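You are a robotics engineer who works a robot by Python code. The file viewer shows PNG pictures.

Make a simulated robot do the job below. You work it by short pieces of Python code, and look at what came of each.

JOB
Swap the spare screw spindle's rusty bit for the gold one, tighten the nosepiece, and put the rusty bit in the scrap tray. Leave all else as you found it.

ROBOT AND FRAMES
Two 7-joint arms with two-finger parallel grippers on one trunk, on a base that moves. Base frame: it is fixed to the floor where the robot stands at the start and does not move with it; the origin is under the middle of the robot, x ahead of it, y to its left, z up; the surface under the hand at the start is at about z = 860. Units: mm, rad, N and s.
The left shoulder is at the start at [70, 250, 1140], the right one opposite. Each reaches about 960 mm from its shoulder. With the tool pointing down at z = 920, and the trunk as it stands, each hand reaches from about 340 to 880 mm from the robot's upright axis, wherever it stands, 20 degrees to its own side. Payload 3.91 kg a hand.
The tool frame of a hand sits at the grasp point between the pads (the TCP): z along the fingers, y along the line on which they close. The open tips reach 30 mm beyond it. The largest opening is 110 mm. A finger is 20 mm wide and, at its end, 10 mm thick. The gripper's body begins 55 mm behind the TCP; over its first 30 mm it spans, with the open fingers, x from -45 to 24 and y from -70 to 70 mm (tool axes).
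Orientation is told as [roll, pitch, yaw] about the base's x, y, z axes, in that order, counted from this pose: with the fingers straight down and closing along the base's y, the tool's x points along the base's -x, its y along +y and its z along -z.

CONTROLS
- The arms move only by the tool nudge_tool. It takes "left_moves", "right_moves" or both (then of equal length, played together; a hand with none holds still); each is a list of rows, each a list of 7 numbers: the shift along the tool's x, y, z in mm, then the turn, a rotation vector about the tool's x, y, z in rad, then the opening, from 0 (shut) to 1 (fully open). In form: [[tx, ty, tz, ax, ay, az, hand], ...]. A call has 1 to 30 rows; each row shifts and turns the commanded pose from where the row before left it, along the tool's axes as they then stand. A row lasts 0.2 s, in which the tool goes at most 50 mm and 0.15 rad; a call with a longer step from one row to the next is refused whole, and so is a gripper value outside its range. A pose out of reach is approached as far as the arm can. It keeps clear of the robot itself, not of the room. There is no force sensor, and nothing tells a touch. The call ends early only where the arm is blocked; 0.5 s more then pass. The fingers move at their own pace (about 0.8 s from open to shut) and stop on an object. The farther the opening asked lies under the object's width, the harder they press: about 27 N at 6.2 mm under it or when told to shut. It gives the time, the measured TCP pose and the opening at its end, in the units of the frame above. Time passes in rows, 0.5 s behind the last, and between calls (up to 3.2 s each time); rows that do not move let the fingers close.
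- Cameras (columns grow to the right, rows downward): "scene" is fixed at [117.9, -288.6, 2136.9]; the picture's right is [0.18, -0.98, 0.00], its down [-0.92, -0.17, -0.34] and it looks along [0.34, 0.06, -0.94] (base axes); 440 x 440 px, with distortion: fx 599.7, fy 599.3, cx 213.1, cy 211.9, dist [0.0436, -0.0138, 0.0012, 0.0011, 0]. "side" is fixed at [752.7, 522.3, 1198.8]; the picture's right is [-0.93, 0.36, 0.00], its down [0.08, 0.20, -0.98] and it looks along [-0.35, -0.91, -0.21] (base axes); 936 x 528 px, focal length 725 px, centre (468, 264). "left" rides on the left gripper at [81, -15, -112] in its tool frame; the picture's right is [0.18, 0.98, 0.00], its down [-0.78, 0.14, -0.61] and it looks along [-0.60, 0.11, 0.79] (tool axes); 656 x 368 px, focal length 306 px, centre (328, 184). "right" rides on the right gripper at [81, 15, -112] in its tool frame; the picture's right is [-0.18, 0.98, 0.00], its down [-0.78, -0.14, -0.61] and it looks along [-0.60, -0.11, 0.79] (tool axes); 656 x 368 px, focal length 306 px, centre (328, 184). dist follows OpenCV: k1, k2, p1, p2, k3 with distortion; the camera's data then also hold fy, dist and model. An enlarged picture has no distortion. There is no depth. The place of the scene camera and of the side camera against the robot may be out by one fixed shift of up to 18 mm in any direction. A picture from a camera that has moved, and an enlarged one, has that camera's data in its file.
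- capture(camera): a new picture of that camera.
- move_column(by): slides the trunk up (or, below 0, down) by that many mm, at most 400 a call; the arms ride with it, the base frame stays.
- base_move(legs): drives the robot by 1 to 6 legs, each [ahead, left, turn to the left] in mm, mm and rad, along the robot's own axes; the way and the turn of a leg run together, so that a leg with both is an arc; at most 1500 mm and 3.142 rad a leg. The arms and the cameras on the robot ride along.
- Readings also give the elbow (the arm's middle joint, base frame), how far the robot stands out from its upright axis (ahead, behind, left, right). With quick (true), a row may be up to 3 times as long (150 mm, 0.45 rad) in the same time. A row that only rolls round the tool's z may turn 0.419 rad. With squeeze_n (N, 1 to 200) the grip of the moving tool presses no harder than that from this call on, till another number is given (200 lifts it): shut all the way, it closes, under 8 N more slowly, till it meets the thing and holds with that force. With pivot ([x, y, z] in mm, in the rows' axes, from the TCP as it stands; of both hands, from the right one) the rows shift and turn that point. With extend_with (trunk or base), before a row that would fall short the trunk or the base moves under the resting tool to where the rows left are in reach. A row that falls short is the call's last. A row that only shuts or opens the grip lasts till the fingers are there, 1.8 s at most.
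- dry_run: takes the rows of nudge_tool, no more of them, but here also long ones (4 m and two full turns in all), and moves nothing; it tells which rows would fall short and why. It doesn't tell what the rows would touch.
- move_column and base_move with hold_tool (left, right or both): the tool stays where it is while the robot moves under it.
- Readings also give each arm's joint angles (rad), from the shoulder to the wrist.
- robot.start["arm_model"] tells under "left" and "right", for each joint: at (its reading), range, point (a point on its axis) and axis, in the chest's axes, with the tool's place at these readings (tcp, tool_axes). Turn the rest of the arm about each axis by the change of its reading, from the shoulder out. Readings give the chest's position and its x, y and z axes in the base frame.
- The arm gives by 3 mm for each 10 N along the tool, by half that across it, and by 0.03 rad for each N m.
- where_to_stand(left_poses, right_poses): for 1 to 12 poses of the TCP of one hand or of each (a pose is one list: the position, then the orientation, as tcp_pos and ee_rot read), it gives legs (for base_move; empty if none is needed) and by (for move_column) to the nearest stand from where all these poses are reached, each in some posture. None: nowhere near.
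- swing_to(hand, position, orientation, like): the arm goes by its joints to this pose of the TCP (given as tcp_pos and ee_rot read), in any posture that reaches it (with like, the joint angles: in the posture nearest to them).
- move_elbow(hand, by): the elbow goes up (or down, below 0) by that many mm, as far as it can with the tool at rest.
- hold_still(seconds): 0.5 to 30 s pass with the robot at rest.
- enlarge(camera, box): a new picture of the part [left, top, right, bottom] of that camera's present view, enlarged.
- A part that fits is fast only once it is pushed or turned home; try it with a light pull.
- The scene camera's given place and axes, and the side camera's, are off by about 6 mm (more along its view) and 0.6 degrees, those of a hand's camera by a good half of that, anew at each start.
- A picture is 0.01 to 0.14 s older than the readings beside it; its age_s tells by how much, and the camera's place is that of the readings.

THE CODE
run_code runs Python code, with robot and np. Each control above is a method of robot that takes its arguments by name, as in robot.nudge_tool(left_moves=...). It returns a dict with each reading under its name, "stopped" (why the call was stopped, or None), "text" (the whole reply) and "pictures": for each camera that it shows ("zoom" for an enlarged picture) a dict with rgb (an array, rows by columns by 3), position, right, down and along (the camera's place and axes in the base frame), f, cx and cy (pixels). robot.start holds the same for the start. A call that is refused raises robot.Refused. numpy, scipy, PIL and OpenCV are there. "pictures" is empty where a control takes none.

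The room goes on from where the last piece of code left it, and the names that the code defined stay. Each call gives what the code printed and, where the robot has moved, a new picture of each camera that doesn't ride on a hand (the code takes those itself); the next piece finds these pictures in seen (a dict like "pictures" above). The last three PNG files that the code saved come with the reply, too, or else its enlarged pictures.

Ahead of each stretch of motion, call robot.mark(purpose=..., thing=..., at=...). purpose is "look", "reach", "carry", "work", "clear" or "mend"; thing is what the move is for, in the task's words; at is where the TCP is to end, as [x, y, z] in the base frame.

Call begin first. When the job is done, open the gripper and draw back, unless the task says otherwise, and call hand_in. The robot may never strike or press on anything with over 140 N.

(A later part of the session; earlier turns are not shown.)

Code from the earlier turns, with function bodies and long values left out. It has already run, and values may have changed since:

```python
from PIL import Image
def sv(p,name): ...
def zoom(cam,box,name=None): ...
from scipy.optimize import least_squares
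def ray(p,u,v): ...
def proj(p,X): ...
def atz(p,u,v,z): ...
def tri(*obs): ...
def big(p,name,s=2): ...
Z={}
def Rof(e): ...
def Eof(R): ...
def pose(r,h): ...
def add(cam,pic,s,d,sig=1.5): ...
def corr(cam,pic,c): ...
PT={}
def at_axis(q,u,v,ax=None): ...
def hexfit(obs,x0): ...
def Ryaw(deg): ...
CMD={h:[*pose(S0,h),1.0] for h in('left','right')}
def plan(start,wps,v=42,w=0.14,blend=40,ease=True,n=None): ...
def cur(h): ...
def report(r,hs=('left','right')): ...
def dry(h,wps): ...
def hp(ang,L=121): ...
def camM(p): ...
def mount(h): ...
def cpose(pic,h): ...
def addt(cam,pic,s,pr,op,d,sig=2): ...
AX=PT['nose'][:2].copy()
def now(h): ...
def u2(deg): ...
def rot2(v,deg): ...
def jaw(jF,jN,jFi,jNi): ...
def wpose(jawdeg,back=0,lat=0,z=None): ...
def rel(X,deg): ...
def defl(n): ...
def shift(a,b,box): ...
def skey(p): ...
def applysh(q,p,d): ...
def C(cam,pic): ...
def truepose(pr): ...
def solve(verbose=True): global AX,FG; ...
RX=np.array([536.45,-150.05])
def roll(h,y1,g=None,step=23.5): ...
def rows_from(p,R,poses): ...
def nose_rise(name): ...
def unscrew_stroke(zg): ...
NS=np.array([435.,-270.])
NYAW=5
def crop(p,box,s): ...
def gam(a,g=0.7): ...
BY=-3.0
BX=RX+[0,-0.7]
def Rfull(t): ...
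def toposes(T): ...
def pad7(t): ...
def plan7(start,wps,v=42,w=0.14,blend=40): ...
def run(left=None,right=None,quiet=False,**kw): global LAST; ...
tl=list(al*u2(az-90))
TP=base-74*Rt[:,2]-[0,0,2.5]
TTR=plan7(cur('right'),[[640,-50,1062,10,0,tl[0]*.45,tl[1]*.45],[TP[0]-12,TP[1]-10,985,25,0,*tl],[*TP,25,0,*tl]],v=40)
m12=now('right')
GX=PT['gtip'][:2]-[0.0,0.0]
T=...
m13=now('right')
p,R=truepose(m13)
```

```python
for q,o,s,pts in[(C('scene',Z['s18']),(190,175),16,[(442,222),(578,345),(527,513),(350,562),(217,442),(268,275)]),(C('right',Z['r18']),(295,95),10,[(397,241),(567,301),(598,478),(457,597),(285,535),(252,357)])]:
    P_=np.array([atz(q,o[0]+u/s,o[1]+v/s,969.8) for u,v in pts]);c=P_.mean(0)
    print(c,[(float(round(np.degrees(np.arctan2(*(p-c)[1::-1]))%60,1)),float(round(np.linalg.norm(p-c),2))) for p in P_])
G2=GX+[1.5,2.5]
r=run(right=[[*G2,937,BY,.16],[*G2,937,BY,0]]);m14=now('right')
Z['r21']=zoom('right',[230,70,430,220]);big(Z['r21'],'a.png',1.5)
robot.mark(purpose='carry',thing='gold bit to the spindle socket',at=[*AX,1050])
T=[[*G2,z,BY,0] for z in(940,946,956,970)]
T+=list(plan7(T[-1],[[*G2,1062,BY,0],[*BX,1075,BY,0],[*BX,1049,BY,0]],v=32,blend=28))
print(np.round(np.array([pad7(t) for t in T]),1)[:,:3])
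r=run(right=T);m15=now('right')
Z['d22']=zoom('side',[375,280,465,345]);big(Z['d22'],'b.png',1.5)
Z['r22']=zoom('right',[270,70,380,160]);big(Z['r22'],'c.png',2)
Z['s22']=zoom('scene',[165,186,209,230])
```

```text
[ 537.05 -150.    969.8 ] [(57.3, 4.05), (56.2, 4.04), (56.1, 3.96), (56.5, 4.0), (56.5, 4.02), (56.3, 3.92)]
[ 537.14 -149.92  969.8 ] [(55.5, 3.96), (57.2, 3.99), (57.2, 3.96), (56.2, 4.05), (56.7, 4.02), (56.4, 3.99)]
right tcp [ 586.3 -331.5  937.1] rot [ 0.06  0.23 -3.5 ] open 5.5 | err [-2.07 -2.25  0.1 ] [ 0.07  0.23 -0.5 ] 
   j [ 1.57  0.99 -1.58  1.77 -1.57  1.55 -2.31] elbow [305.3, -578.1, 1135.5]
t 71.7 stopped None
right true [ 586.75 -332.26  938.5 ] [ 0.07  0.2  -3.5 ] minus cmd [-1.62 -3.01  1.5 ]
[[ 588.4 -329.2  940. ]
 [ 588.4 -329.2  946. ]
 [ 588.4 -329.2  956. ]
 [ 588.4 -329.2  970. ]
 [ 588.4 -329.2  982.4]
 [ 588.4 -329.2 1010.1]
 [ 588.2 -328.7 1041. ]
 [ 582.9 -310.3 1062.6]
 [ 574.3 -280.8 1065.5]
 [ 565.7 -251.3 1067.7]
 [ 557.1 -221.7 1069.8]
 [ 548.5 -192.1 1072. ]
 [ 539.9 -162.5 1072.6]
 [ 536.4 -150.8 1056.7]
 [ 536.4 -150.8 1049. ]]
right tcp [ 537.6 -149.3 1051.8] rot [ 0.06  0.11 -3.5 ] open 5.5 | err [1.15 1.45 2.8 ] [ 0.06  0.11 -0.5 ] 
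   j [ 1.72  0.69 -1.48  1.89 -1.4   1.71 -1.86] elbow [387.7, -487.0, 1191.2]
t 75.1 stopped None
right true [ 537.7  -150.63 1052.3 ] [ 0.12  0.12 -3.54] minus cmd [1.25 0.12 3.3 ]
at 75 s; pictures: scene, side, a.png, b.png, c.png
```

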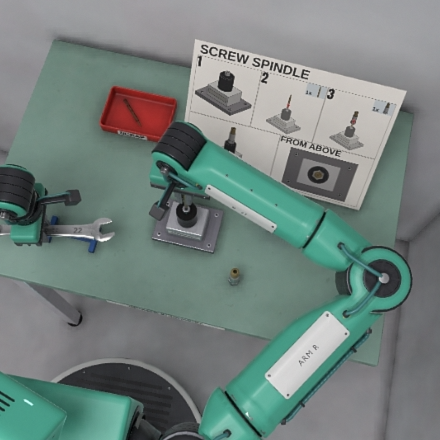

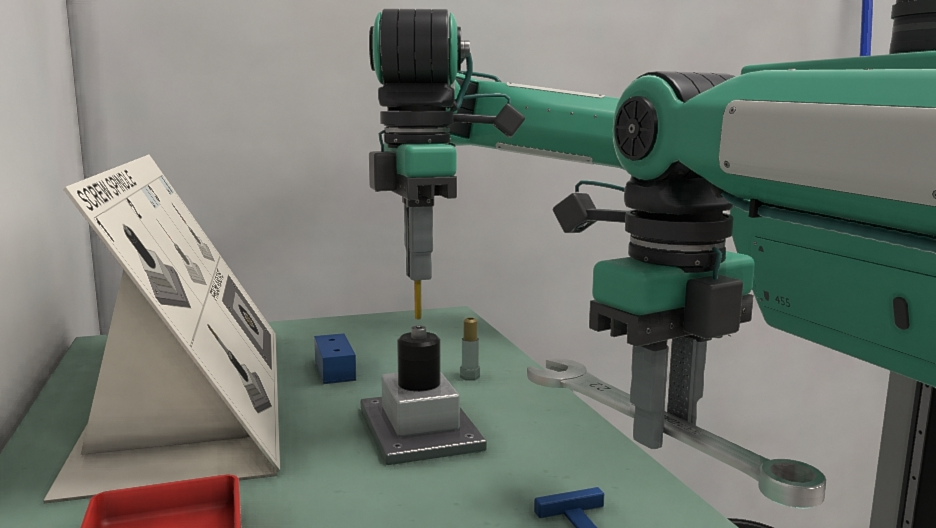

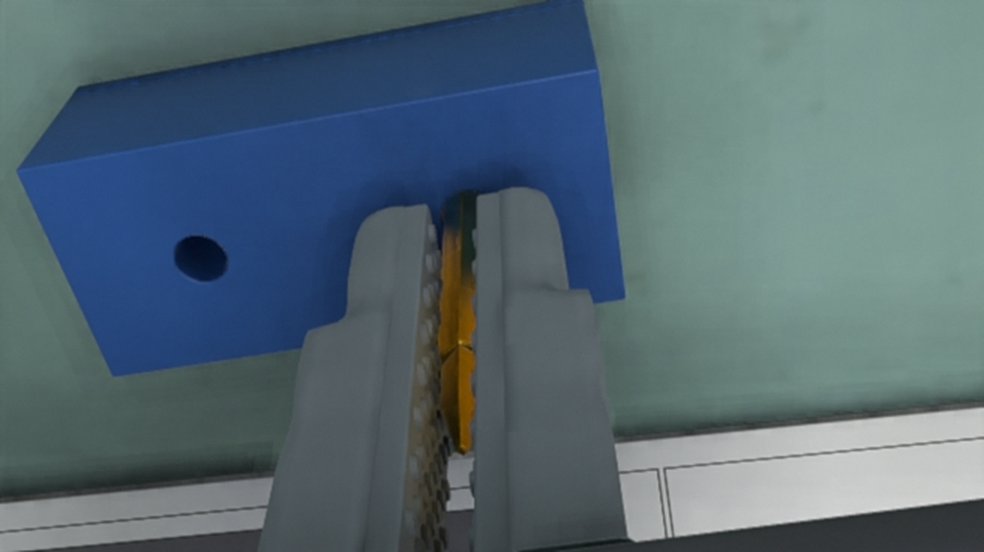

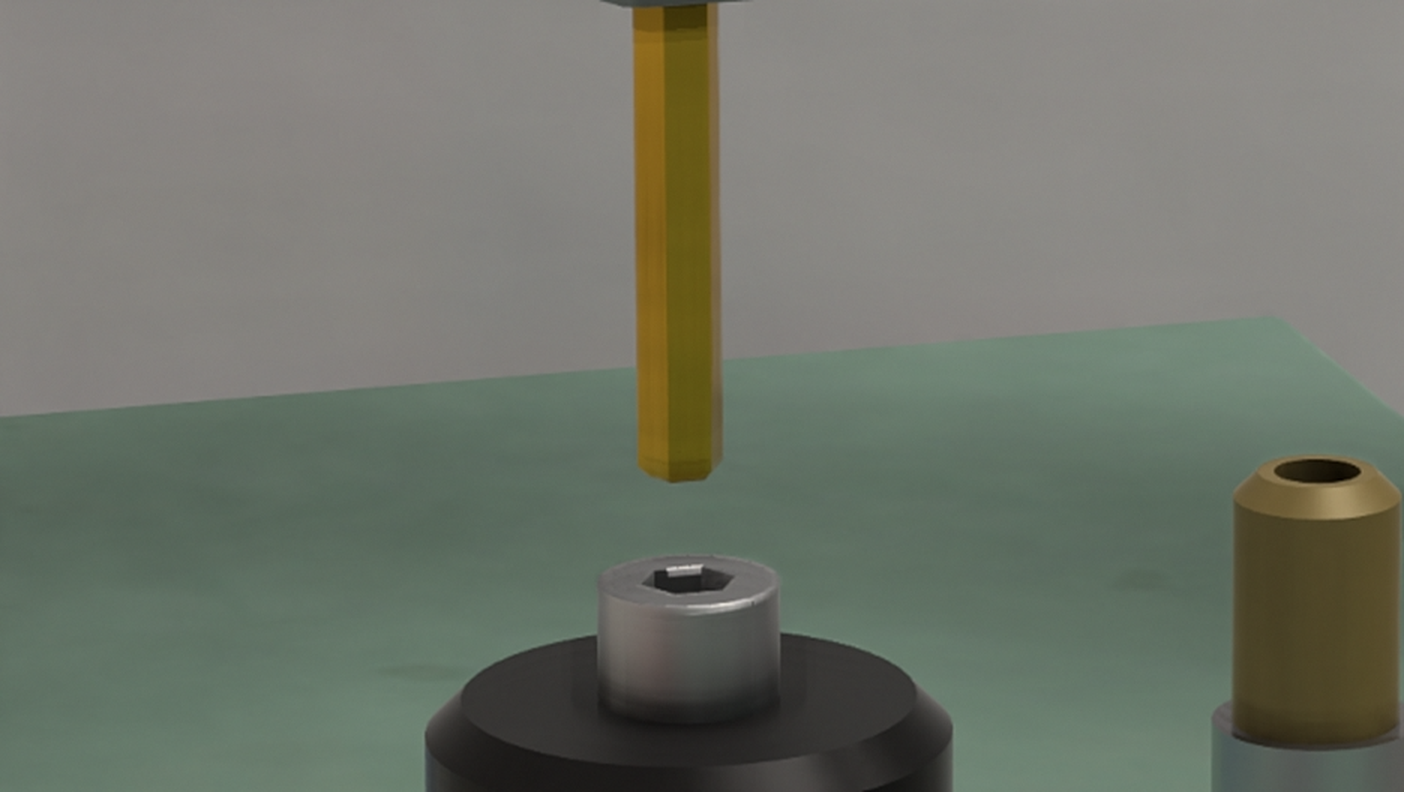

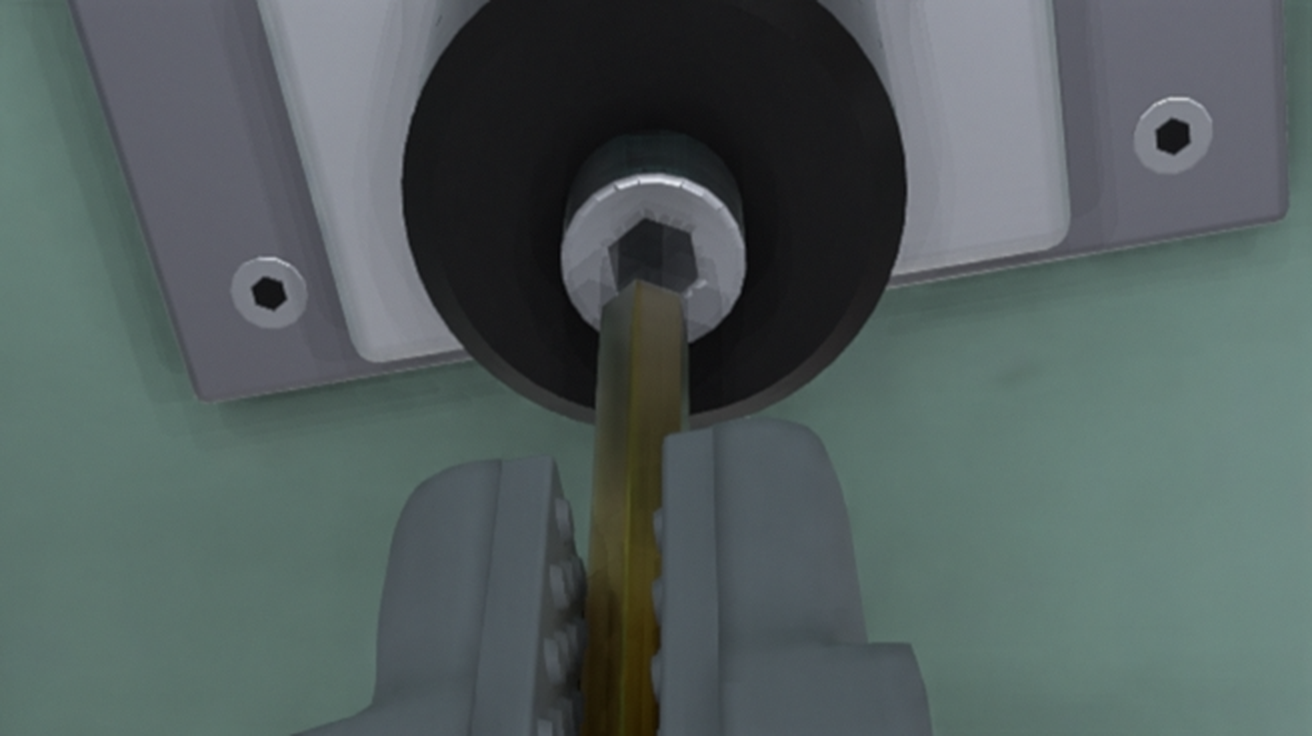

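```python
def pnp_fix(cam,pic,s,d):
    q=C(cam,pic);p=cpose(pic,cam)[0]
    def res(x):
        q2=applysh(q,p,x);out=[]
        for n,(u,v) in d.items(): out+=list((proj(q2,PT[n])*s-[u,v])/1.5)
        return out+list(x[:3]/1.0)+list(x[3:]/0.002)
    so=least_squares(res,np.zeros(6),x_scale=[1,1,1,.002,.002,.002]);print('pnp',so.x[:3],np.degrees(so.x[3:]),so.fun[:-6]*1.5)
    return applysh(q,p,so.x)
def fitbit(obs,x0):
    # x: bottom xyz (top of chamfer), slopes; obs: (cam,s,kind,data)
    ang=np.radians(-3.5+60*np.arange(6));Rb=3.6
    def edge_u(q,s,x,k,v):
        A=np.array([x[0]+Rb*np.cos(ang[k]),x[1]+Rb*np.sin(ang[k]),x[2]]);B=A+30*np.array([x[3],x[4],1])
        a=proj(q,A)*s;b=proj(q,B)*s;return a[0]+(b[0]-a[0])*(v-a[1])/(b[1]-a[1]),a
    def res(x):
        out=[]
        for q,s,kind,d in obs:
            if kind=='sil':
                us=[edge_u(q,s,x,k,d[2])[0] for k in range(6)];out.append((min(us)+max(us))/2-(d[0]+d[1])/2)
            elif kind=='edge': out.append((edge_u(q,s,x,d[0],d[2])[0]-d[1])*0.5)
            else: out+=list((edge_u(q,s,x,d[0],0)[1]-d[1:])*0.4)
        return out+[x[3]*5,x[4]*5]
    so=least_squares(res,x0,x_scale=[1,1,1,.01,.01]);print(so.x[:3],'lean deg',np.degrees(so.x[3:]),so.fun);return so.x
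qr=pnp_fix('right',Z['r22'],2,dict(FL=(1173,136),FR=(269,293),stub=(653.5,259)))
qd=C('side',Z['d22']);print(proj(qd,PT['stub'])*1.5,PT['stub'])
xb=fitbit([(qd,1.5,'sil',(633,718,30)),(qd,1.5,'sil',(638,722.5,450)),(qd,1.5,'pt',(0,638,464)),(qd,1.5,'pt',(3,723,458)),
 (qr,2,'sil',(599,688,345)),(qr,2,'sil',(595,689,420)),(qr,2,'edge',(3,625,600)),(qr,2,'pt',(3,638,282))],[*AX,979,0,0])
print(xb[:3]-PT['stub'])
Image.fromarray(gam(crop(Z['s22'],(140,100,300,300),5))).save('a.png')
```

```text
pnp [-0.84 -0.22 -0.14] [0.03 0.07 0.04] [ 0.21 -0.58  0.18 -0.08 -0.34  0.33]
[689.16 582.66] [ 537.01 -149.97  969.84]
[ 537.51 -150.67  980.3 ] lean deg [ 0.07 -0.26] [ 0.01 -0.49 -0.12 -0.19 -0.39 -0.56  0.5  -0.25  0.08 -0.39 -1.69  0.01 -0.02]
[ 0.5  -0.7  10.46]
at 75 s; pictures: a.png
```

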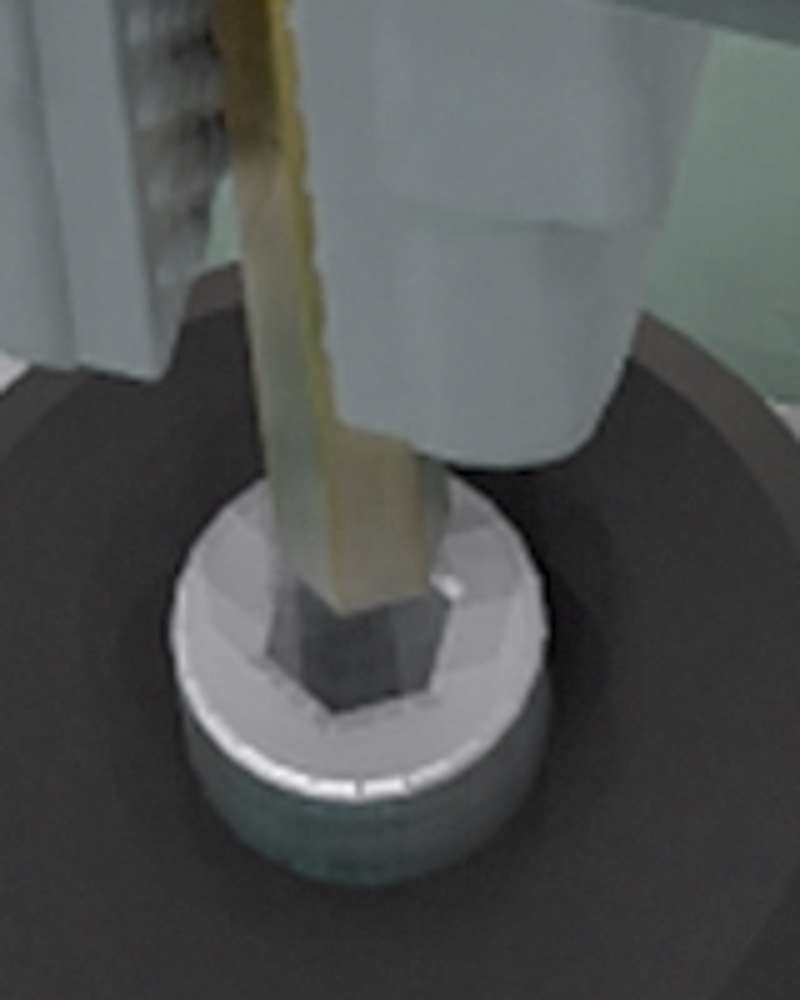

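```python
B2=BX+[-0.5,0.7]
robot.mark(purpose='work',thing='push the gold bit into the socket',at=[*AX,1015])
r=run(right=[[*B2,z,BY,0] for z in(1046,1042.5,1039.5,1037,1035.5)]);m16=now('right')
Z['d23']=zoom('side',[375,280,465,345]);big(Z['d23'],'b.png',1.5)
Z['r23']=zoom('right',[270,70,380,160]);big(Z['r23'],'c.png',2)
```

```text
right tcp [ 536.8 -150.6 1038.1] rot [ 0.17  0.11 -3.5 ] open 5.5 | err [ 0.85 -0.55  2.6 ] [ 0.18  0.1  -0.5 ] 
   j [ 1.7   0.69 -1.49  1.9  -1.42  1.69 -1.86] elbow [390.3, -488.9, 1182.2]
t 76.8 stopped None
right true [ 535.   -151.61 1040.4 ] [ 0.14  0.12 -3.56] minus cmd [-0.95 -1.56  4.9 ]
at 77 s; pictures: scene, side, b.png, c.png
```

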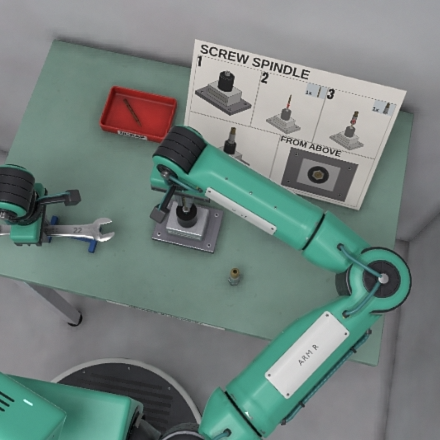

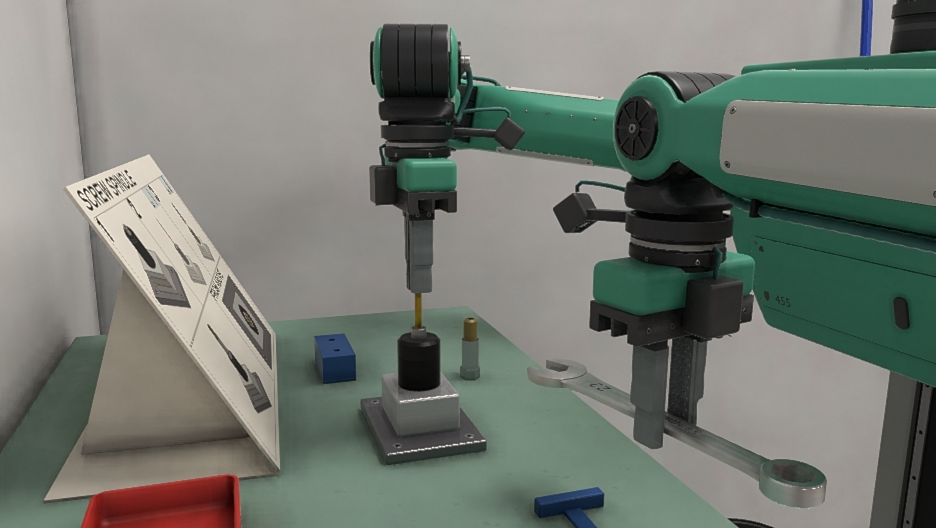

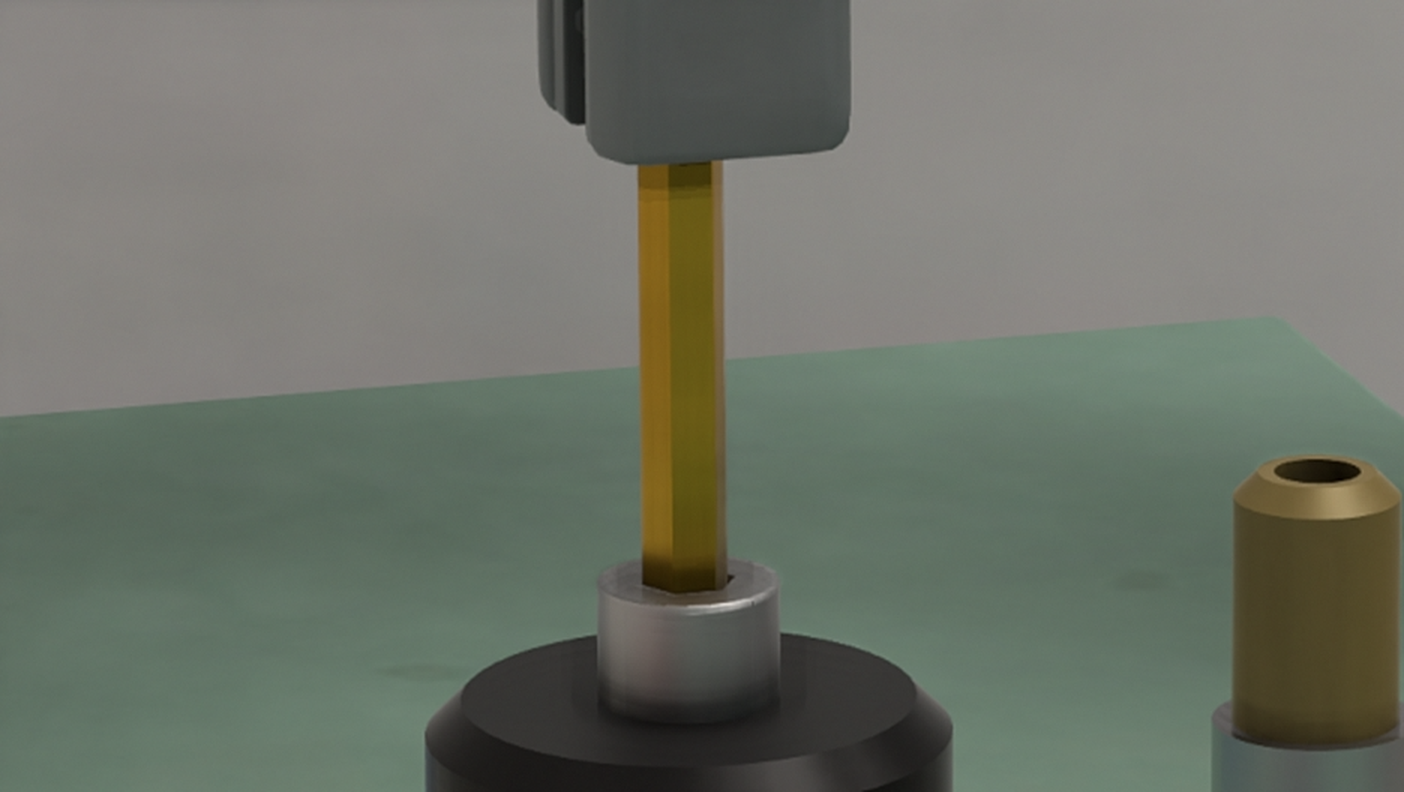

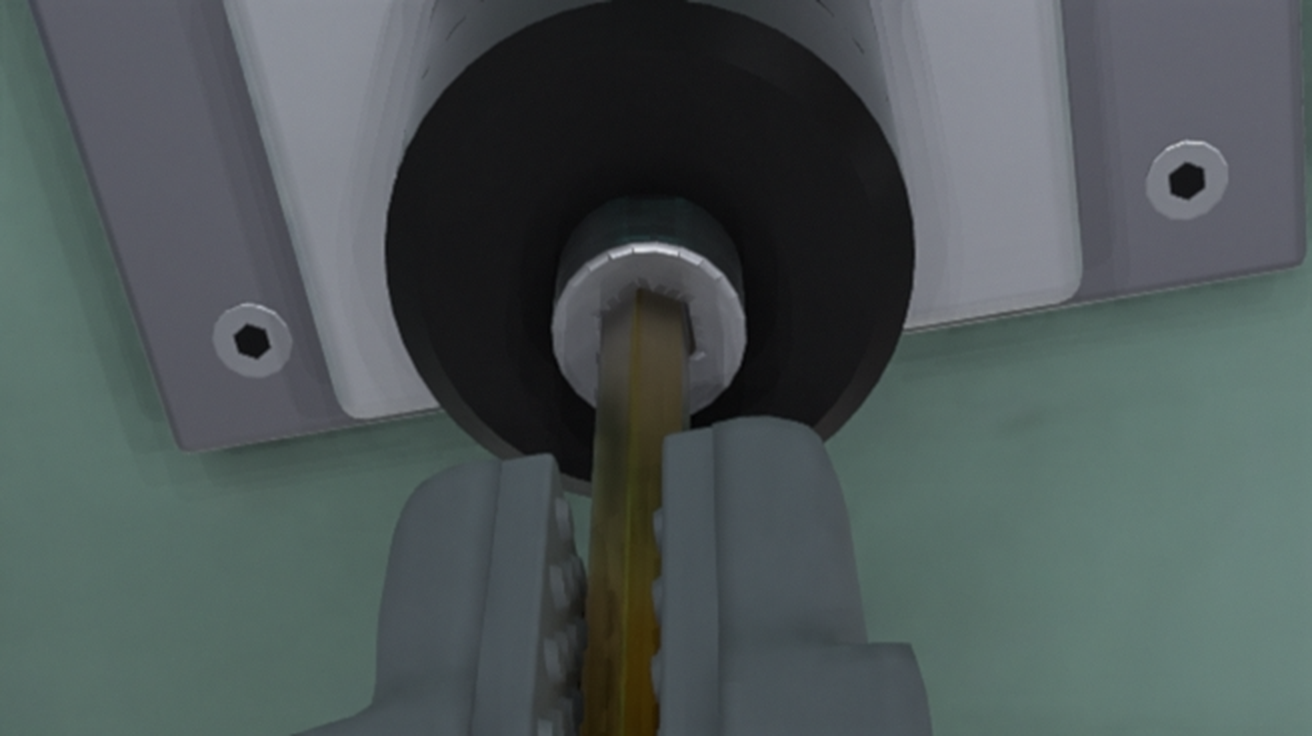

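```python
B2=B2+[-0.15,0.3]
r=run(right=[[*B2,z,BY,0] for z in(1033,1028,1023,1018,1014.5,1012,1010,1008,1008)]);m17=now('right')
Z['d24']=zoom('side',[375,280,465,345]);big(Z['d24'],'b.png',1.5)
Z['r24']=zoom('right',[230,70,430,220]);big(Z['r24'],'c.png',2)
Z['d24b']=zoom('side',[345,255,495,355])
print('finger vs rusty grip',shift(Z['d17'],Z['d24b'],(400,250,560,345)))
print('bit in hand',shift(Z['r21'],Z['r24'],(298,215,316,305)))
```

```text
right tcp [ 535.2 -149.1 1015.1] rot [ 0.23 -0.29 -3.55] open 5.5 | err [-0.6   0.65  7.1 ] [ 0.21 -0.3  -0.55] 
   j [ 1.67  0.7  -1.51  1.92 -1.47  1.66 -1.85] elbow [389.6, -491.1, 1170.8]
t 78.7 stopped None
right true [ 536.32 -150.69 1014.76] [ 0.13 -0.28 -3.42] minus cmd [ 0.52 -0.94  6.76]
finger vs rusty grip (np.float32(1.09906), np.float32(8.169342), 0.86439049243927)
bit in hand (np.float32(10.231995), np.float32(-19.250885), 0.8124410510063171)
at 79 s; pictures: scene, side, b.png, c.png
```

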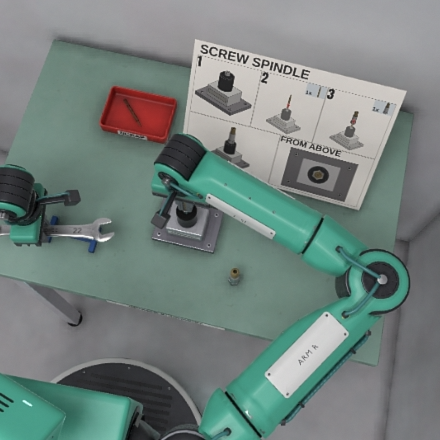

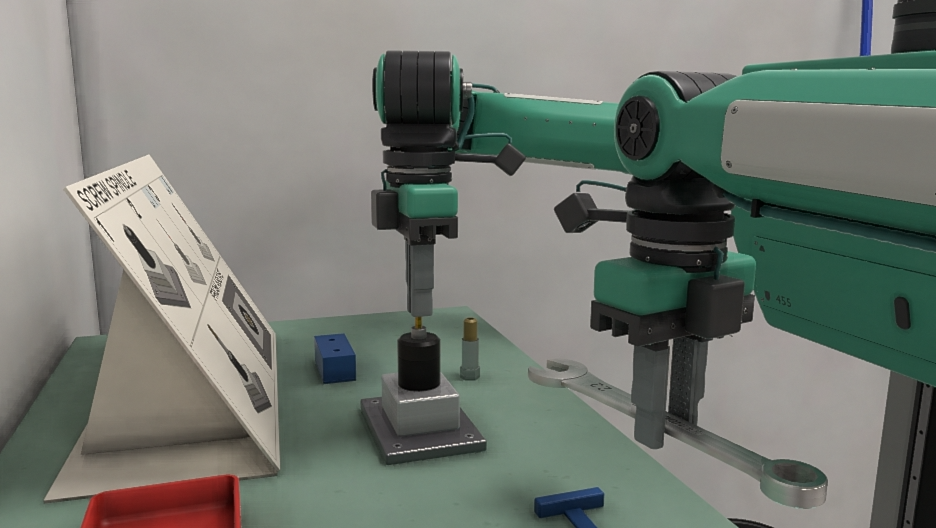

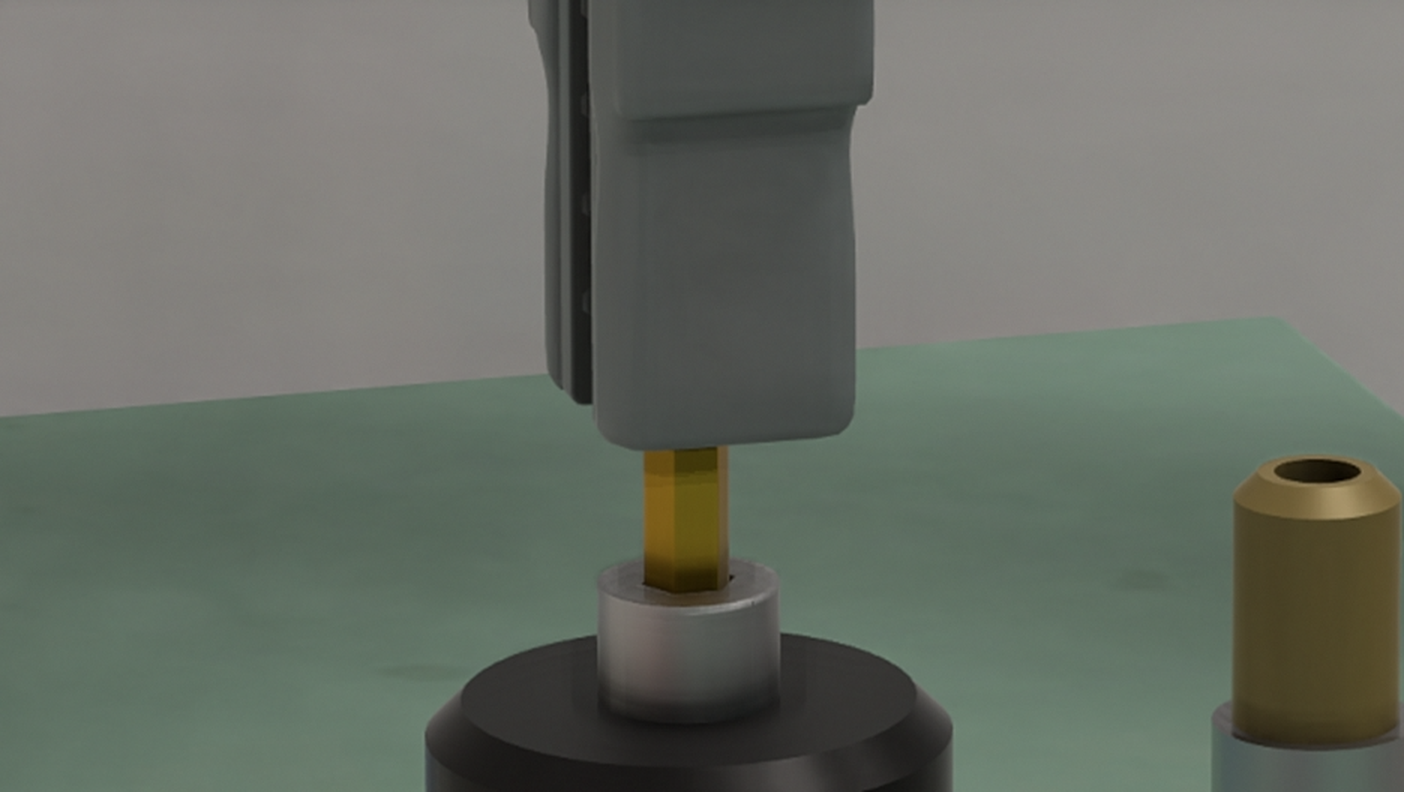

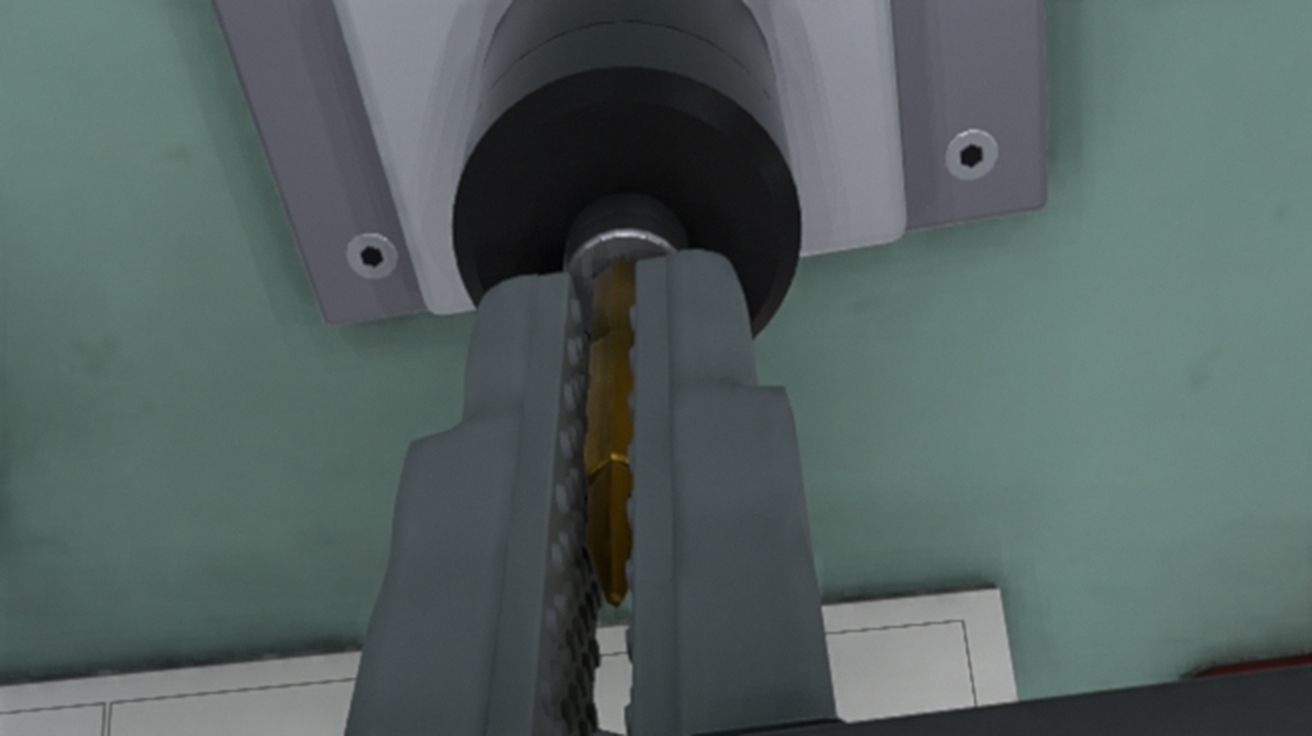

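```python
qr=pnp_fix('right',Z['r24'],2,dict(FL=(971,155),FR=(372,256)))
print('gold tip',at_axis(qr,615/2,599/2,PT['stub'][:2]),'rusty',at_axis(C('right',Z['r16']),605/2,584/2,PT['stub'][:2]))
r=run(right=[[*B2,1011,BY,0],[*B2,1012.8,BY,0]]);m18=now('right')
Z['d25']=zoom('side',[375,280,465,345]);big(Z['d25'],'b.png',1.5)
s=shift(Z['d24'],Z['d25'],(350,180,600,310));print(s,'rise mm',-s[1]/7.8)
```

```text
pnp [-0.33  0.32  0.21] [ 0.02  0.01 -0.01] [ 0.45  0.19 -0.37 -0.27]
gold tip (array([ 536.88, -150.46, 1027.66]), np.float64(-0.49944687379087)) rusty (array([ 537.1 , -149.65, 1027.97]), np.float64(0.3344244885356138))
right tcp [ 535.4 -149.2 1015.2] rot [ 0.17  0.   -3.5 ] open 5.5 | err [-0.4   0.55  2.4 ] [ 0.17 -0.01 -0.5 ] 
   j [ 1.67  0.7  -1.51  1.92 -1.46  1.66 -1.85] elbow [389.6, -491.1, 1170.8]
t 79.3 stopped None
right true [ 536.26 -149.53 1015.24] [ 0.11 -0.19 -3.36] minus cmd [0.46 0.22 2.44]
(np.float32(-0.5883789), np.float32(-0.566452), 0.9923760890960693) rise mm 0.07262205
at 79 s; pictures: scene, side, b.png
```

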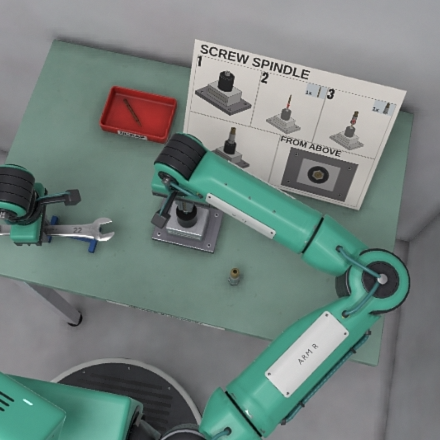

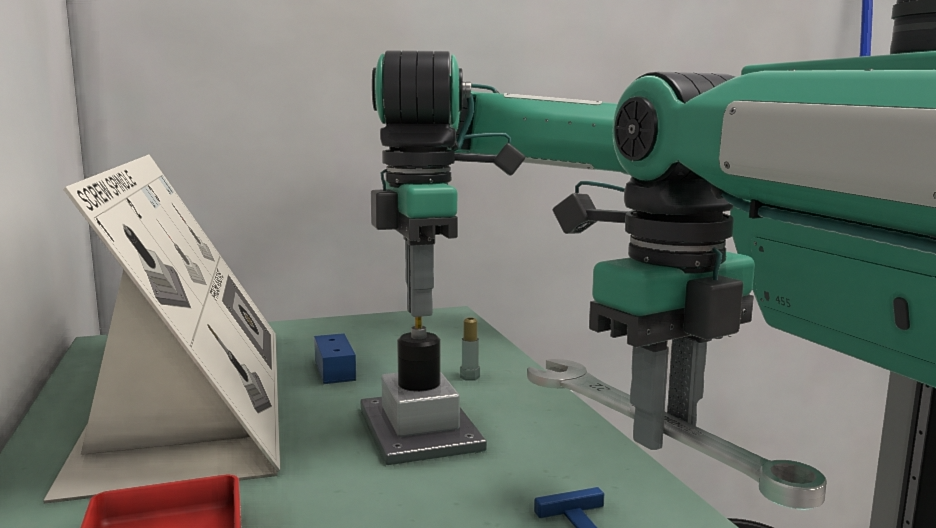

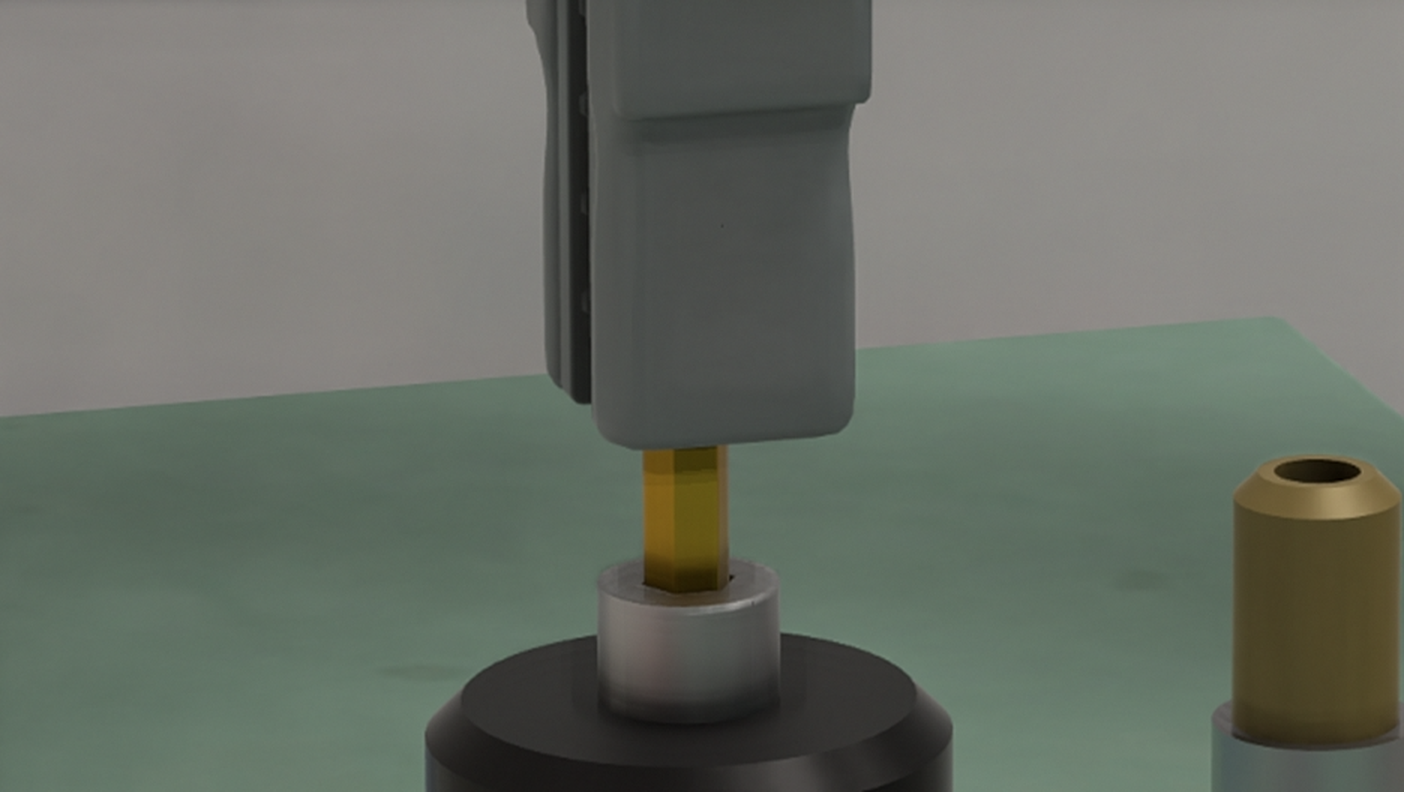

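```python
robot.mark(purpose='clear',thing='gold bit',at=[*AX,1075])
r=run(right=[[*B2,1011.5,BY,.1],[*B2,1011.5,BY,.25]],quiet=True)
N2=NS+[0.5,0.3]
robot.mark(purpose='reach',thing='nosepiece',at=[*PT['ns'][:2],908])
T=plan7(cur('right'),[[*B2,1105,BY,.3],[*N2,1010,NYAW,.38],[*N2,906.5,NYAW,.36]],v=40,blend=40)
print(np.round(T,1)[:,:3])
r=run(right=T);m19=now('right')
Z['d26']=zoom('side',[345,255,495,355]);big(Z['d26'],'a.png',1.5)
Z['r26']=zoom('right',[230,70,430,220]);big(Z['r26'],'b.png',1.5)
Z['d26b']=zoom('side',[405,315,561,403]);big(Z['d26b'],'c.png',1.5)
Z['s26']=zoom('scene',[150,175,224,249])
```

```text
[[ 535.8 -149.8 1026.5]
 [ 535.8 -149.8 1060.2]
 [ 527.2 -160.  1091.5]
 [ 505.6 -185.9 1076.4]
 [ 485.1 -210.4 1057. ]
 [ 464.5 -235.  1037.5]
 [ 445.4 -257.8 1015.2]
 [ 436.  -269.1  981.4]
 [ 435.5 -269.7  943.9]
 [ 435.5 -269.7  915.9]
 [ 435.5 -269.7  906.5]]
right tcp [ 432.9 -269.3  909.8] rot [ 0.11 -0.11  4.58] open 40.7 | err [-2.6  0.4  3.3] [ 0.12 -0.1  -0.42] 
   j [ 1.48  1.11 -1.59  2.27 -1.67  1.52 -2.06] elbow [262.3, -598.7, 1119.7]
t 83.2 stopped None
right true [ 432.01 -271.09  911.27] [ 0.17 -0.15  4.61] minus cmd [-3.49 -1.39  4.77]
at 83 s; pictures: scene, side, a.png, b.png, c.png
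```

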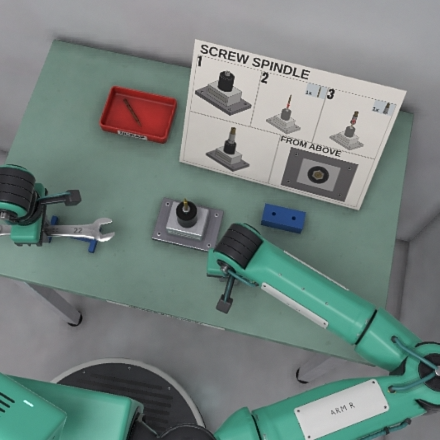

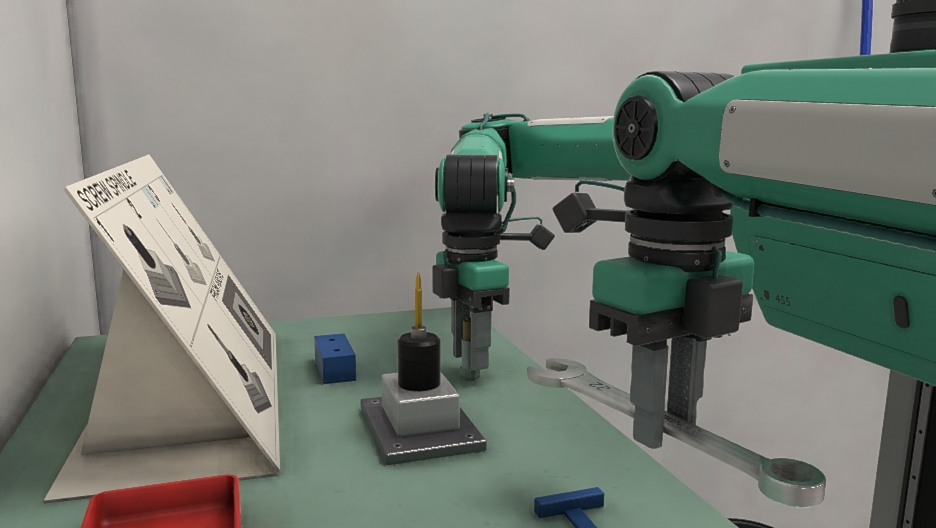

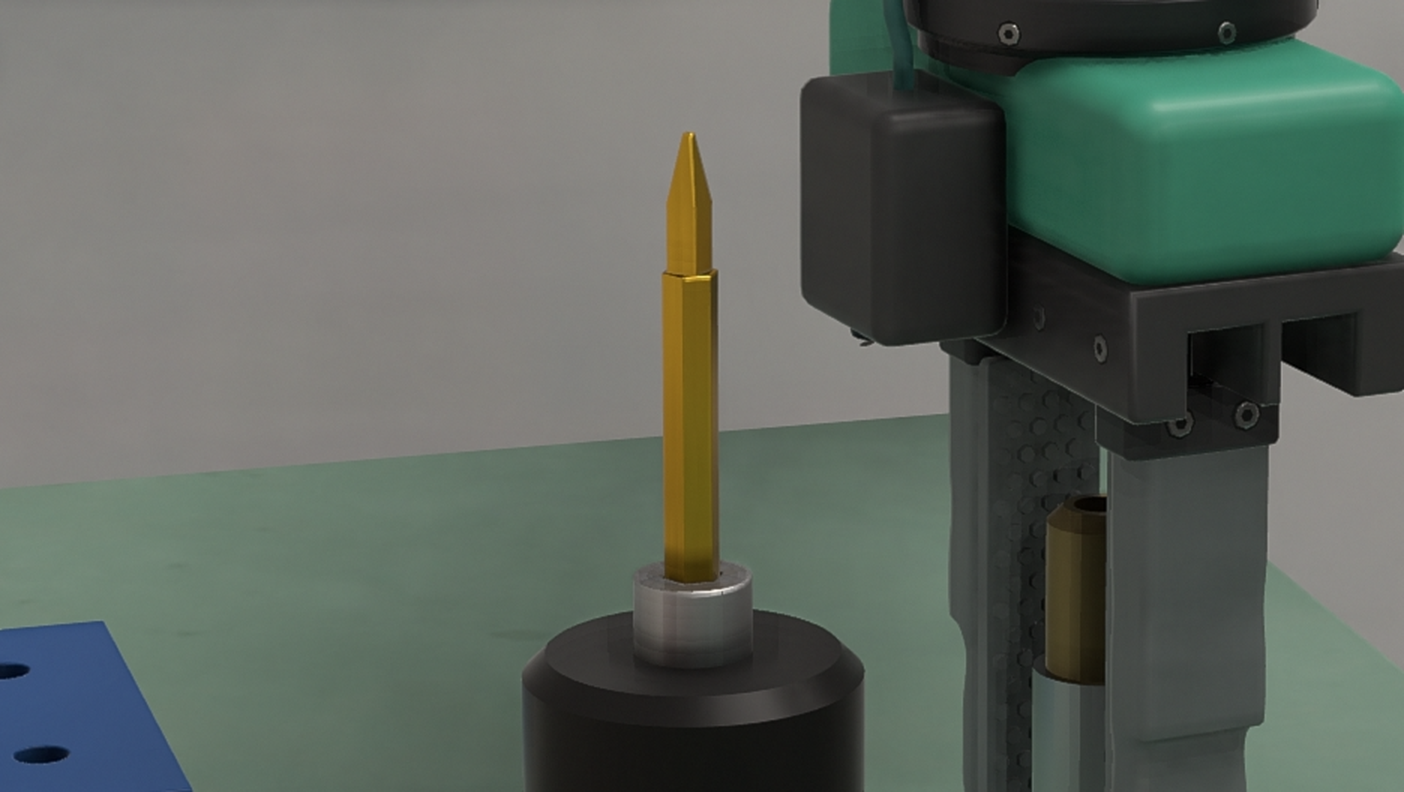

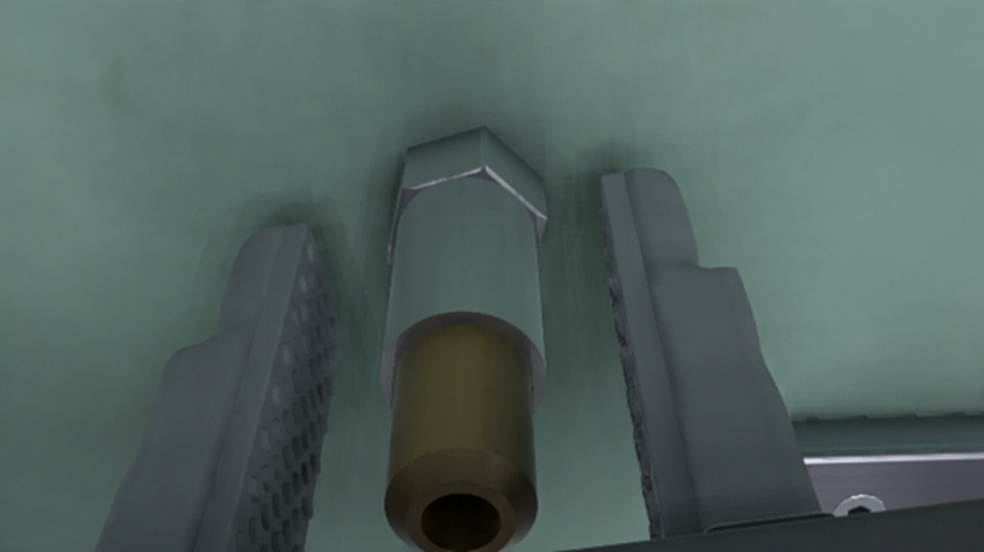

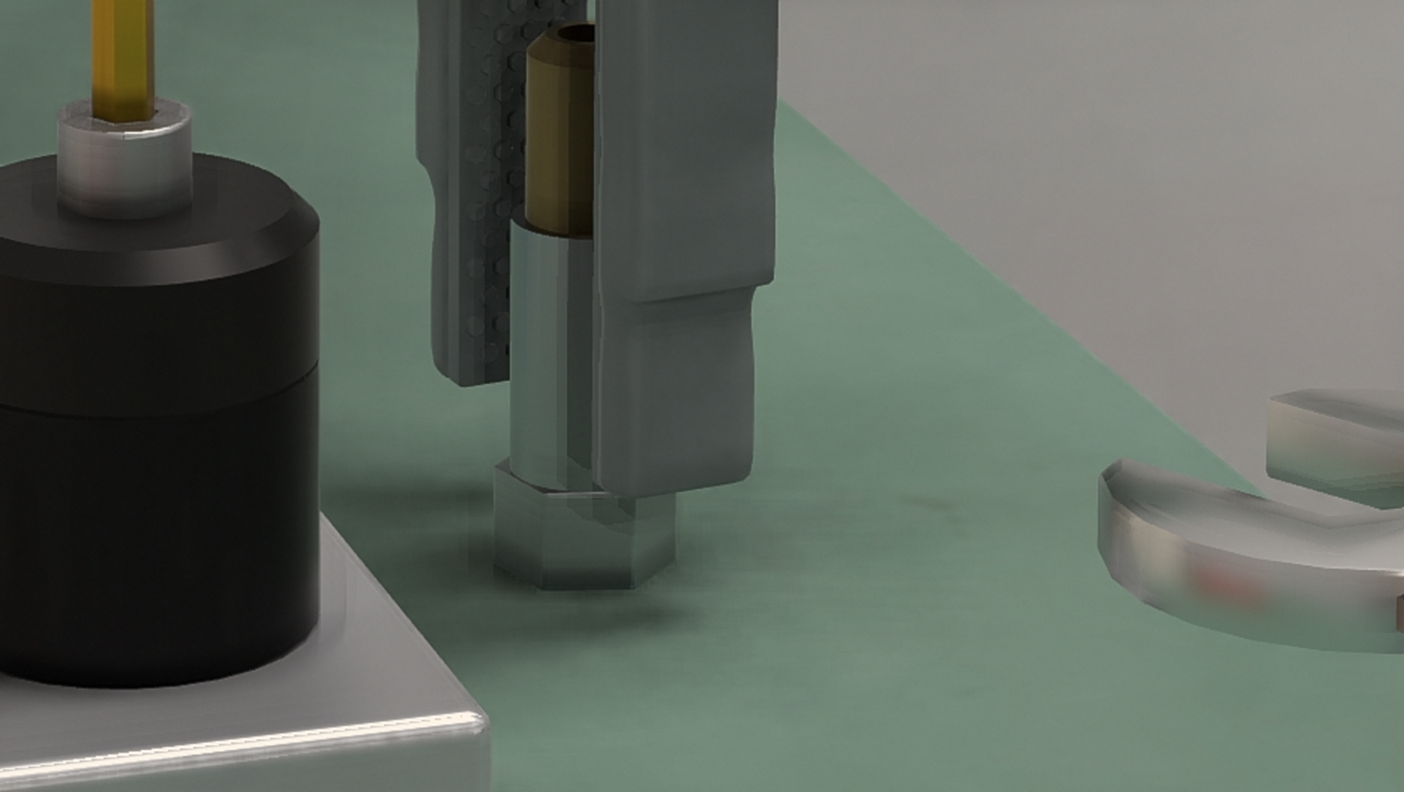

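```python
r=run(right=[[*N2,905.5,NYAW,.3],[*N2,905.5,NYAW,0]],quiet=True);print(r['right_opening'])
robot.mark(purpose='carry',thing='nosepiece over the gold bit',at=[*AX,1020])
T=plan7(cur('right'),[[*N2,1050,12,0],[*RX,1130,52,0],[*RX,1080,52,0]],v=40,blend=35)
print(np.round(T,1)[:,:4])
r=run(right=T);m20=now('right')
Z['d27']=zoom('side',[365,225,475,345]);big(Z['d27'],'a.png',1.5)
Z['r27']=zoom('right',[230,30,430,220]);big(Z['r27'],'b.png',2)
Z['s27']=zoom('scene',[150,170,224,244]);big(Z['s27'],'c.png',2.5)
```

```text
20.7
[[ 435.5 -269.7  920.     5.7]
 [ 435.5 -269.7  952.5    7.3]
 [ 435.5 -269.7  988.6    9. ]
 [ 435.8 -269.4 1024.7   10.9]
 [ 445.  -258.4 1056.7   15.7]
 [ 463.2 -236.9 1072.    23. ]
 [ 481.5 -215.2 1086.4   30.2]
 [ 499.8 -193.5 1100.9   37.5]
 [ 518.1 -171.8 1115.4   44.7]
 [ 535.5 -151.2 1116.    51.6]
 [ 536.4 -150.  1089.    52. ]
 [ 536.4 -150.  1080.    52. ]]
right tcp [ 536.1 -151.7 1081.8] rot [-0.06  0.17 51.57] open 20.7 | err [-0.35 -1.65  1.8 ] [-0.17  0.06 -0.43] 
   j [ 1.73  0.68 -1.41  1.87 -1.38  1.78 -2.81] elbow [391.8, -486.0, 1195.1]
t 87.5 stopped None
right true [ 536.   -151.04 1082.96] [ 0.1  -0.06 51.59] minus cmd [-0.45 -0.99  2.96]
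at 87 s; pictures: scene, side, a.png, b.png, c.png
```

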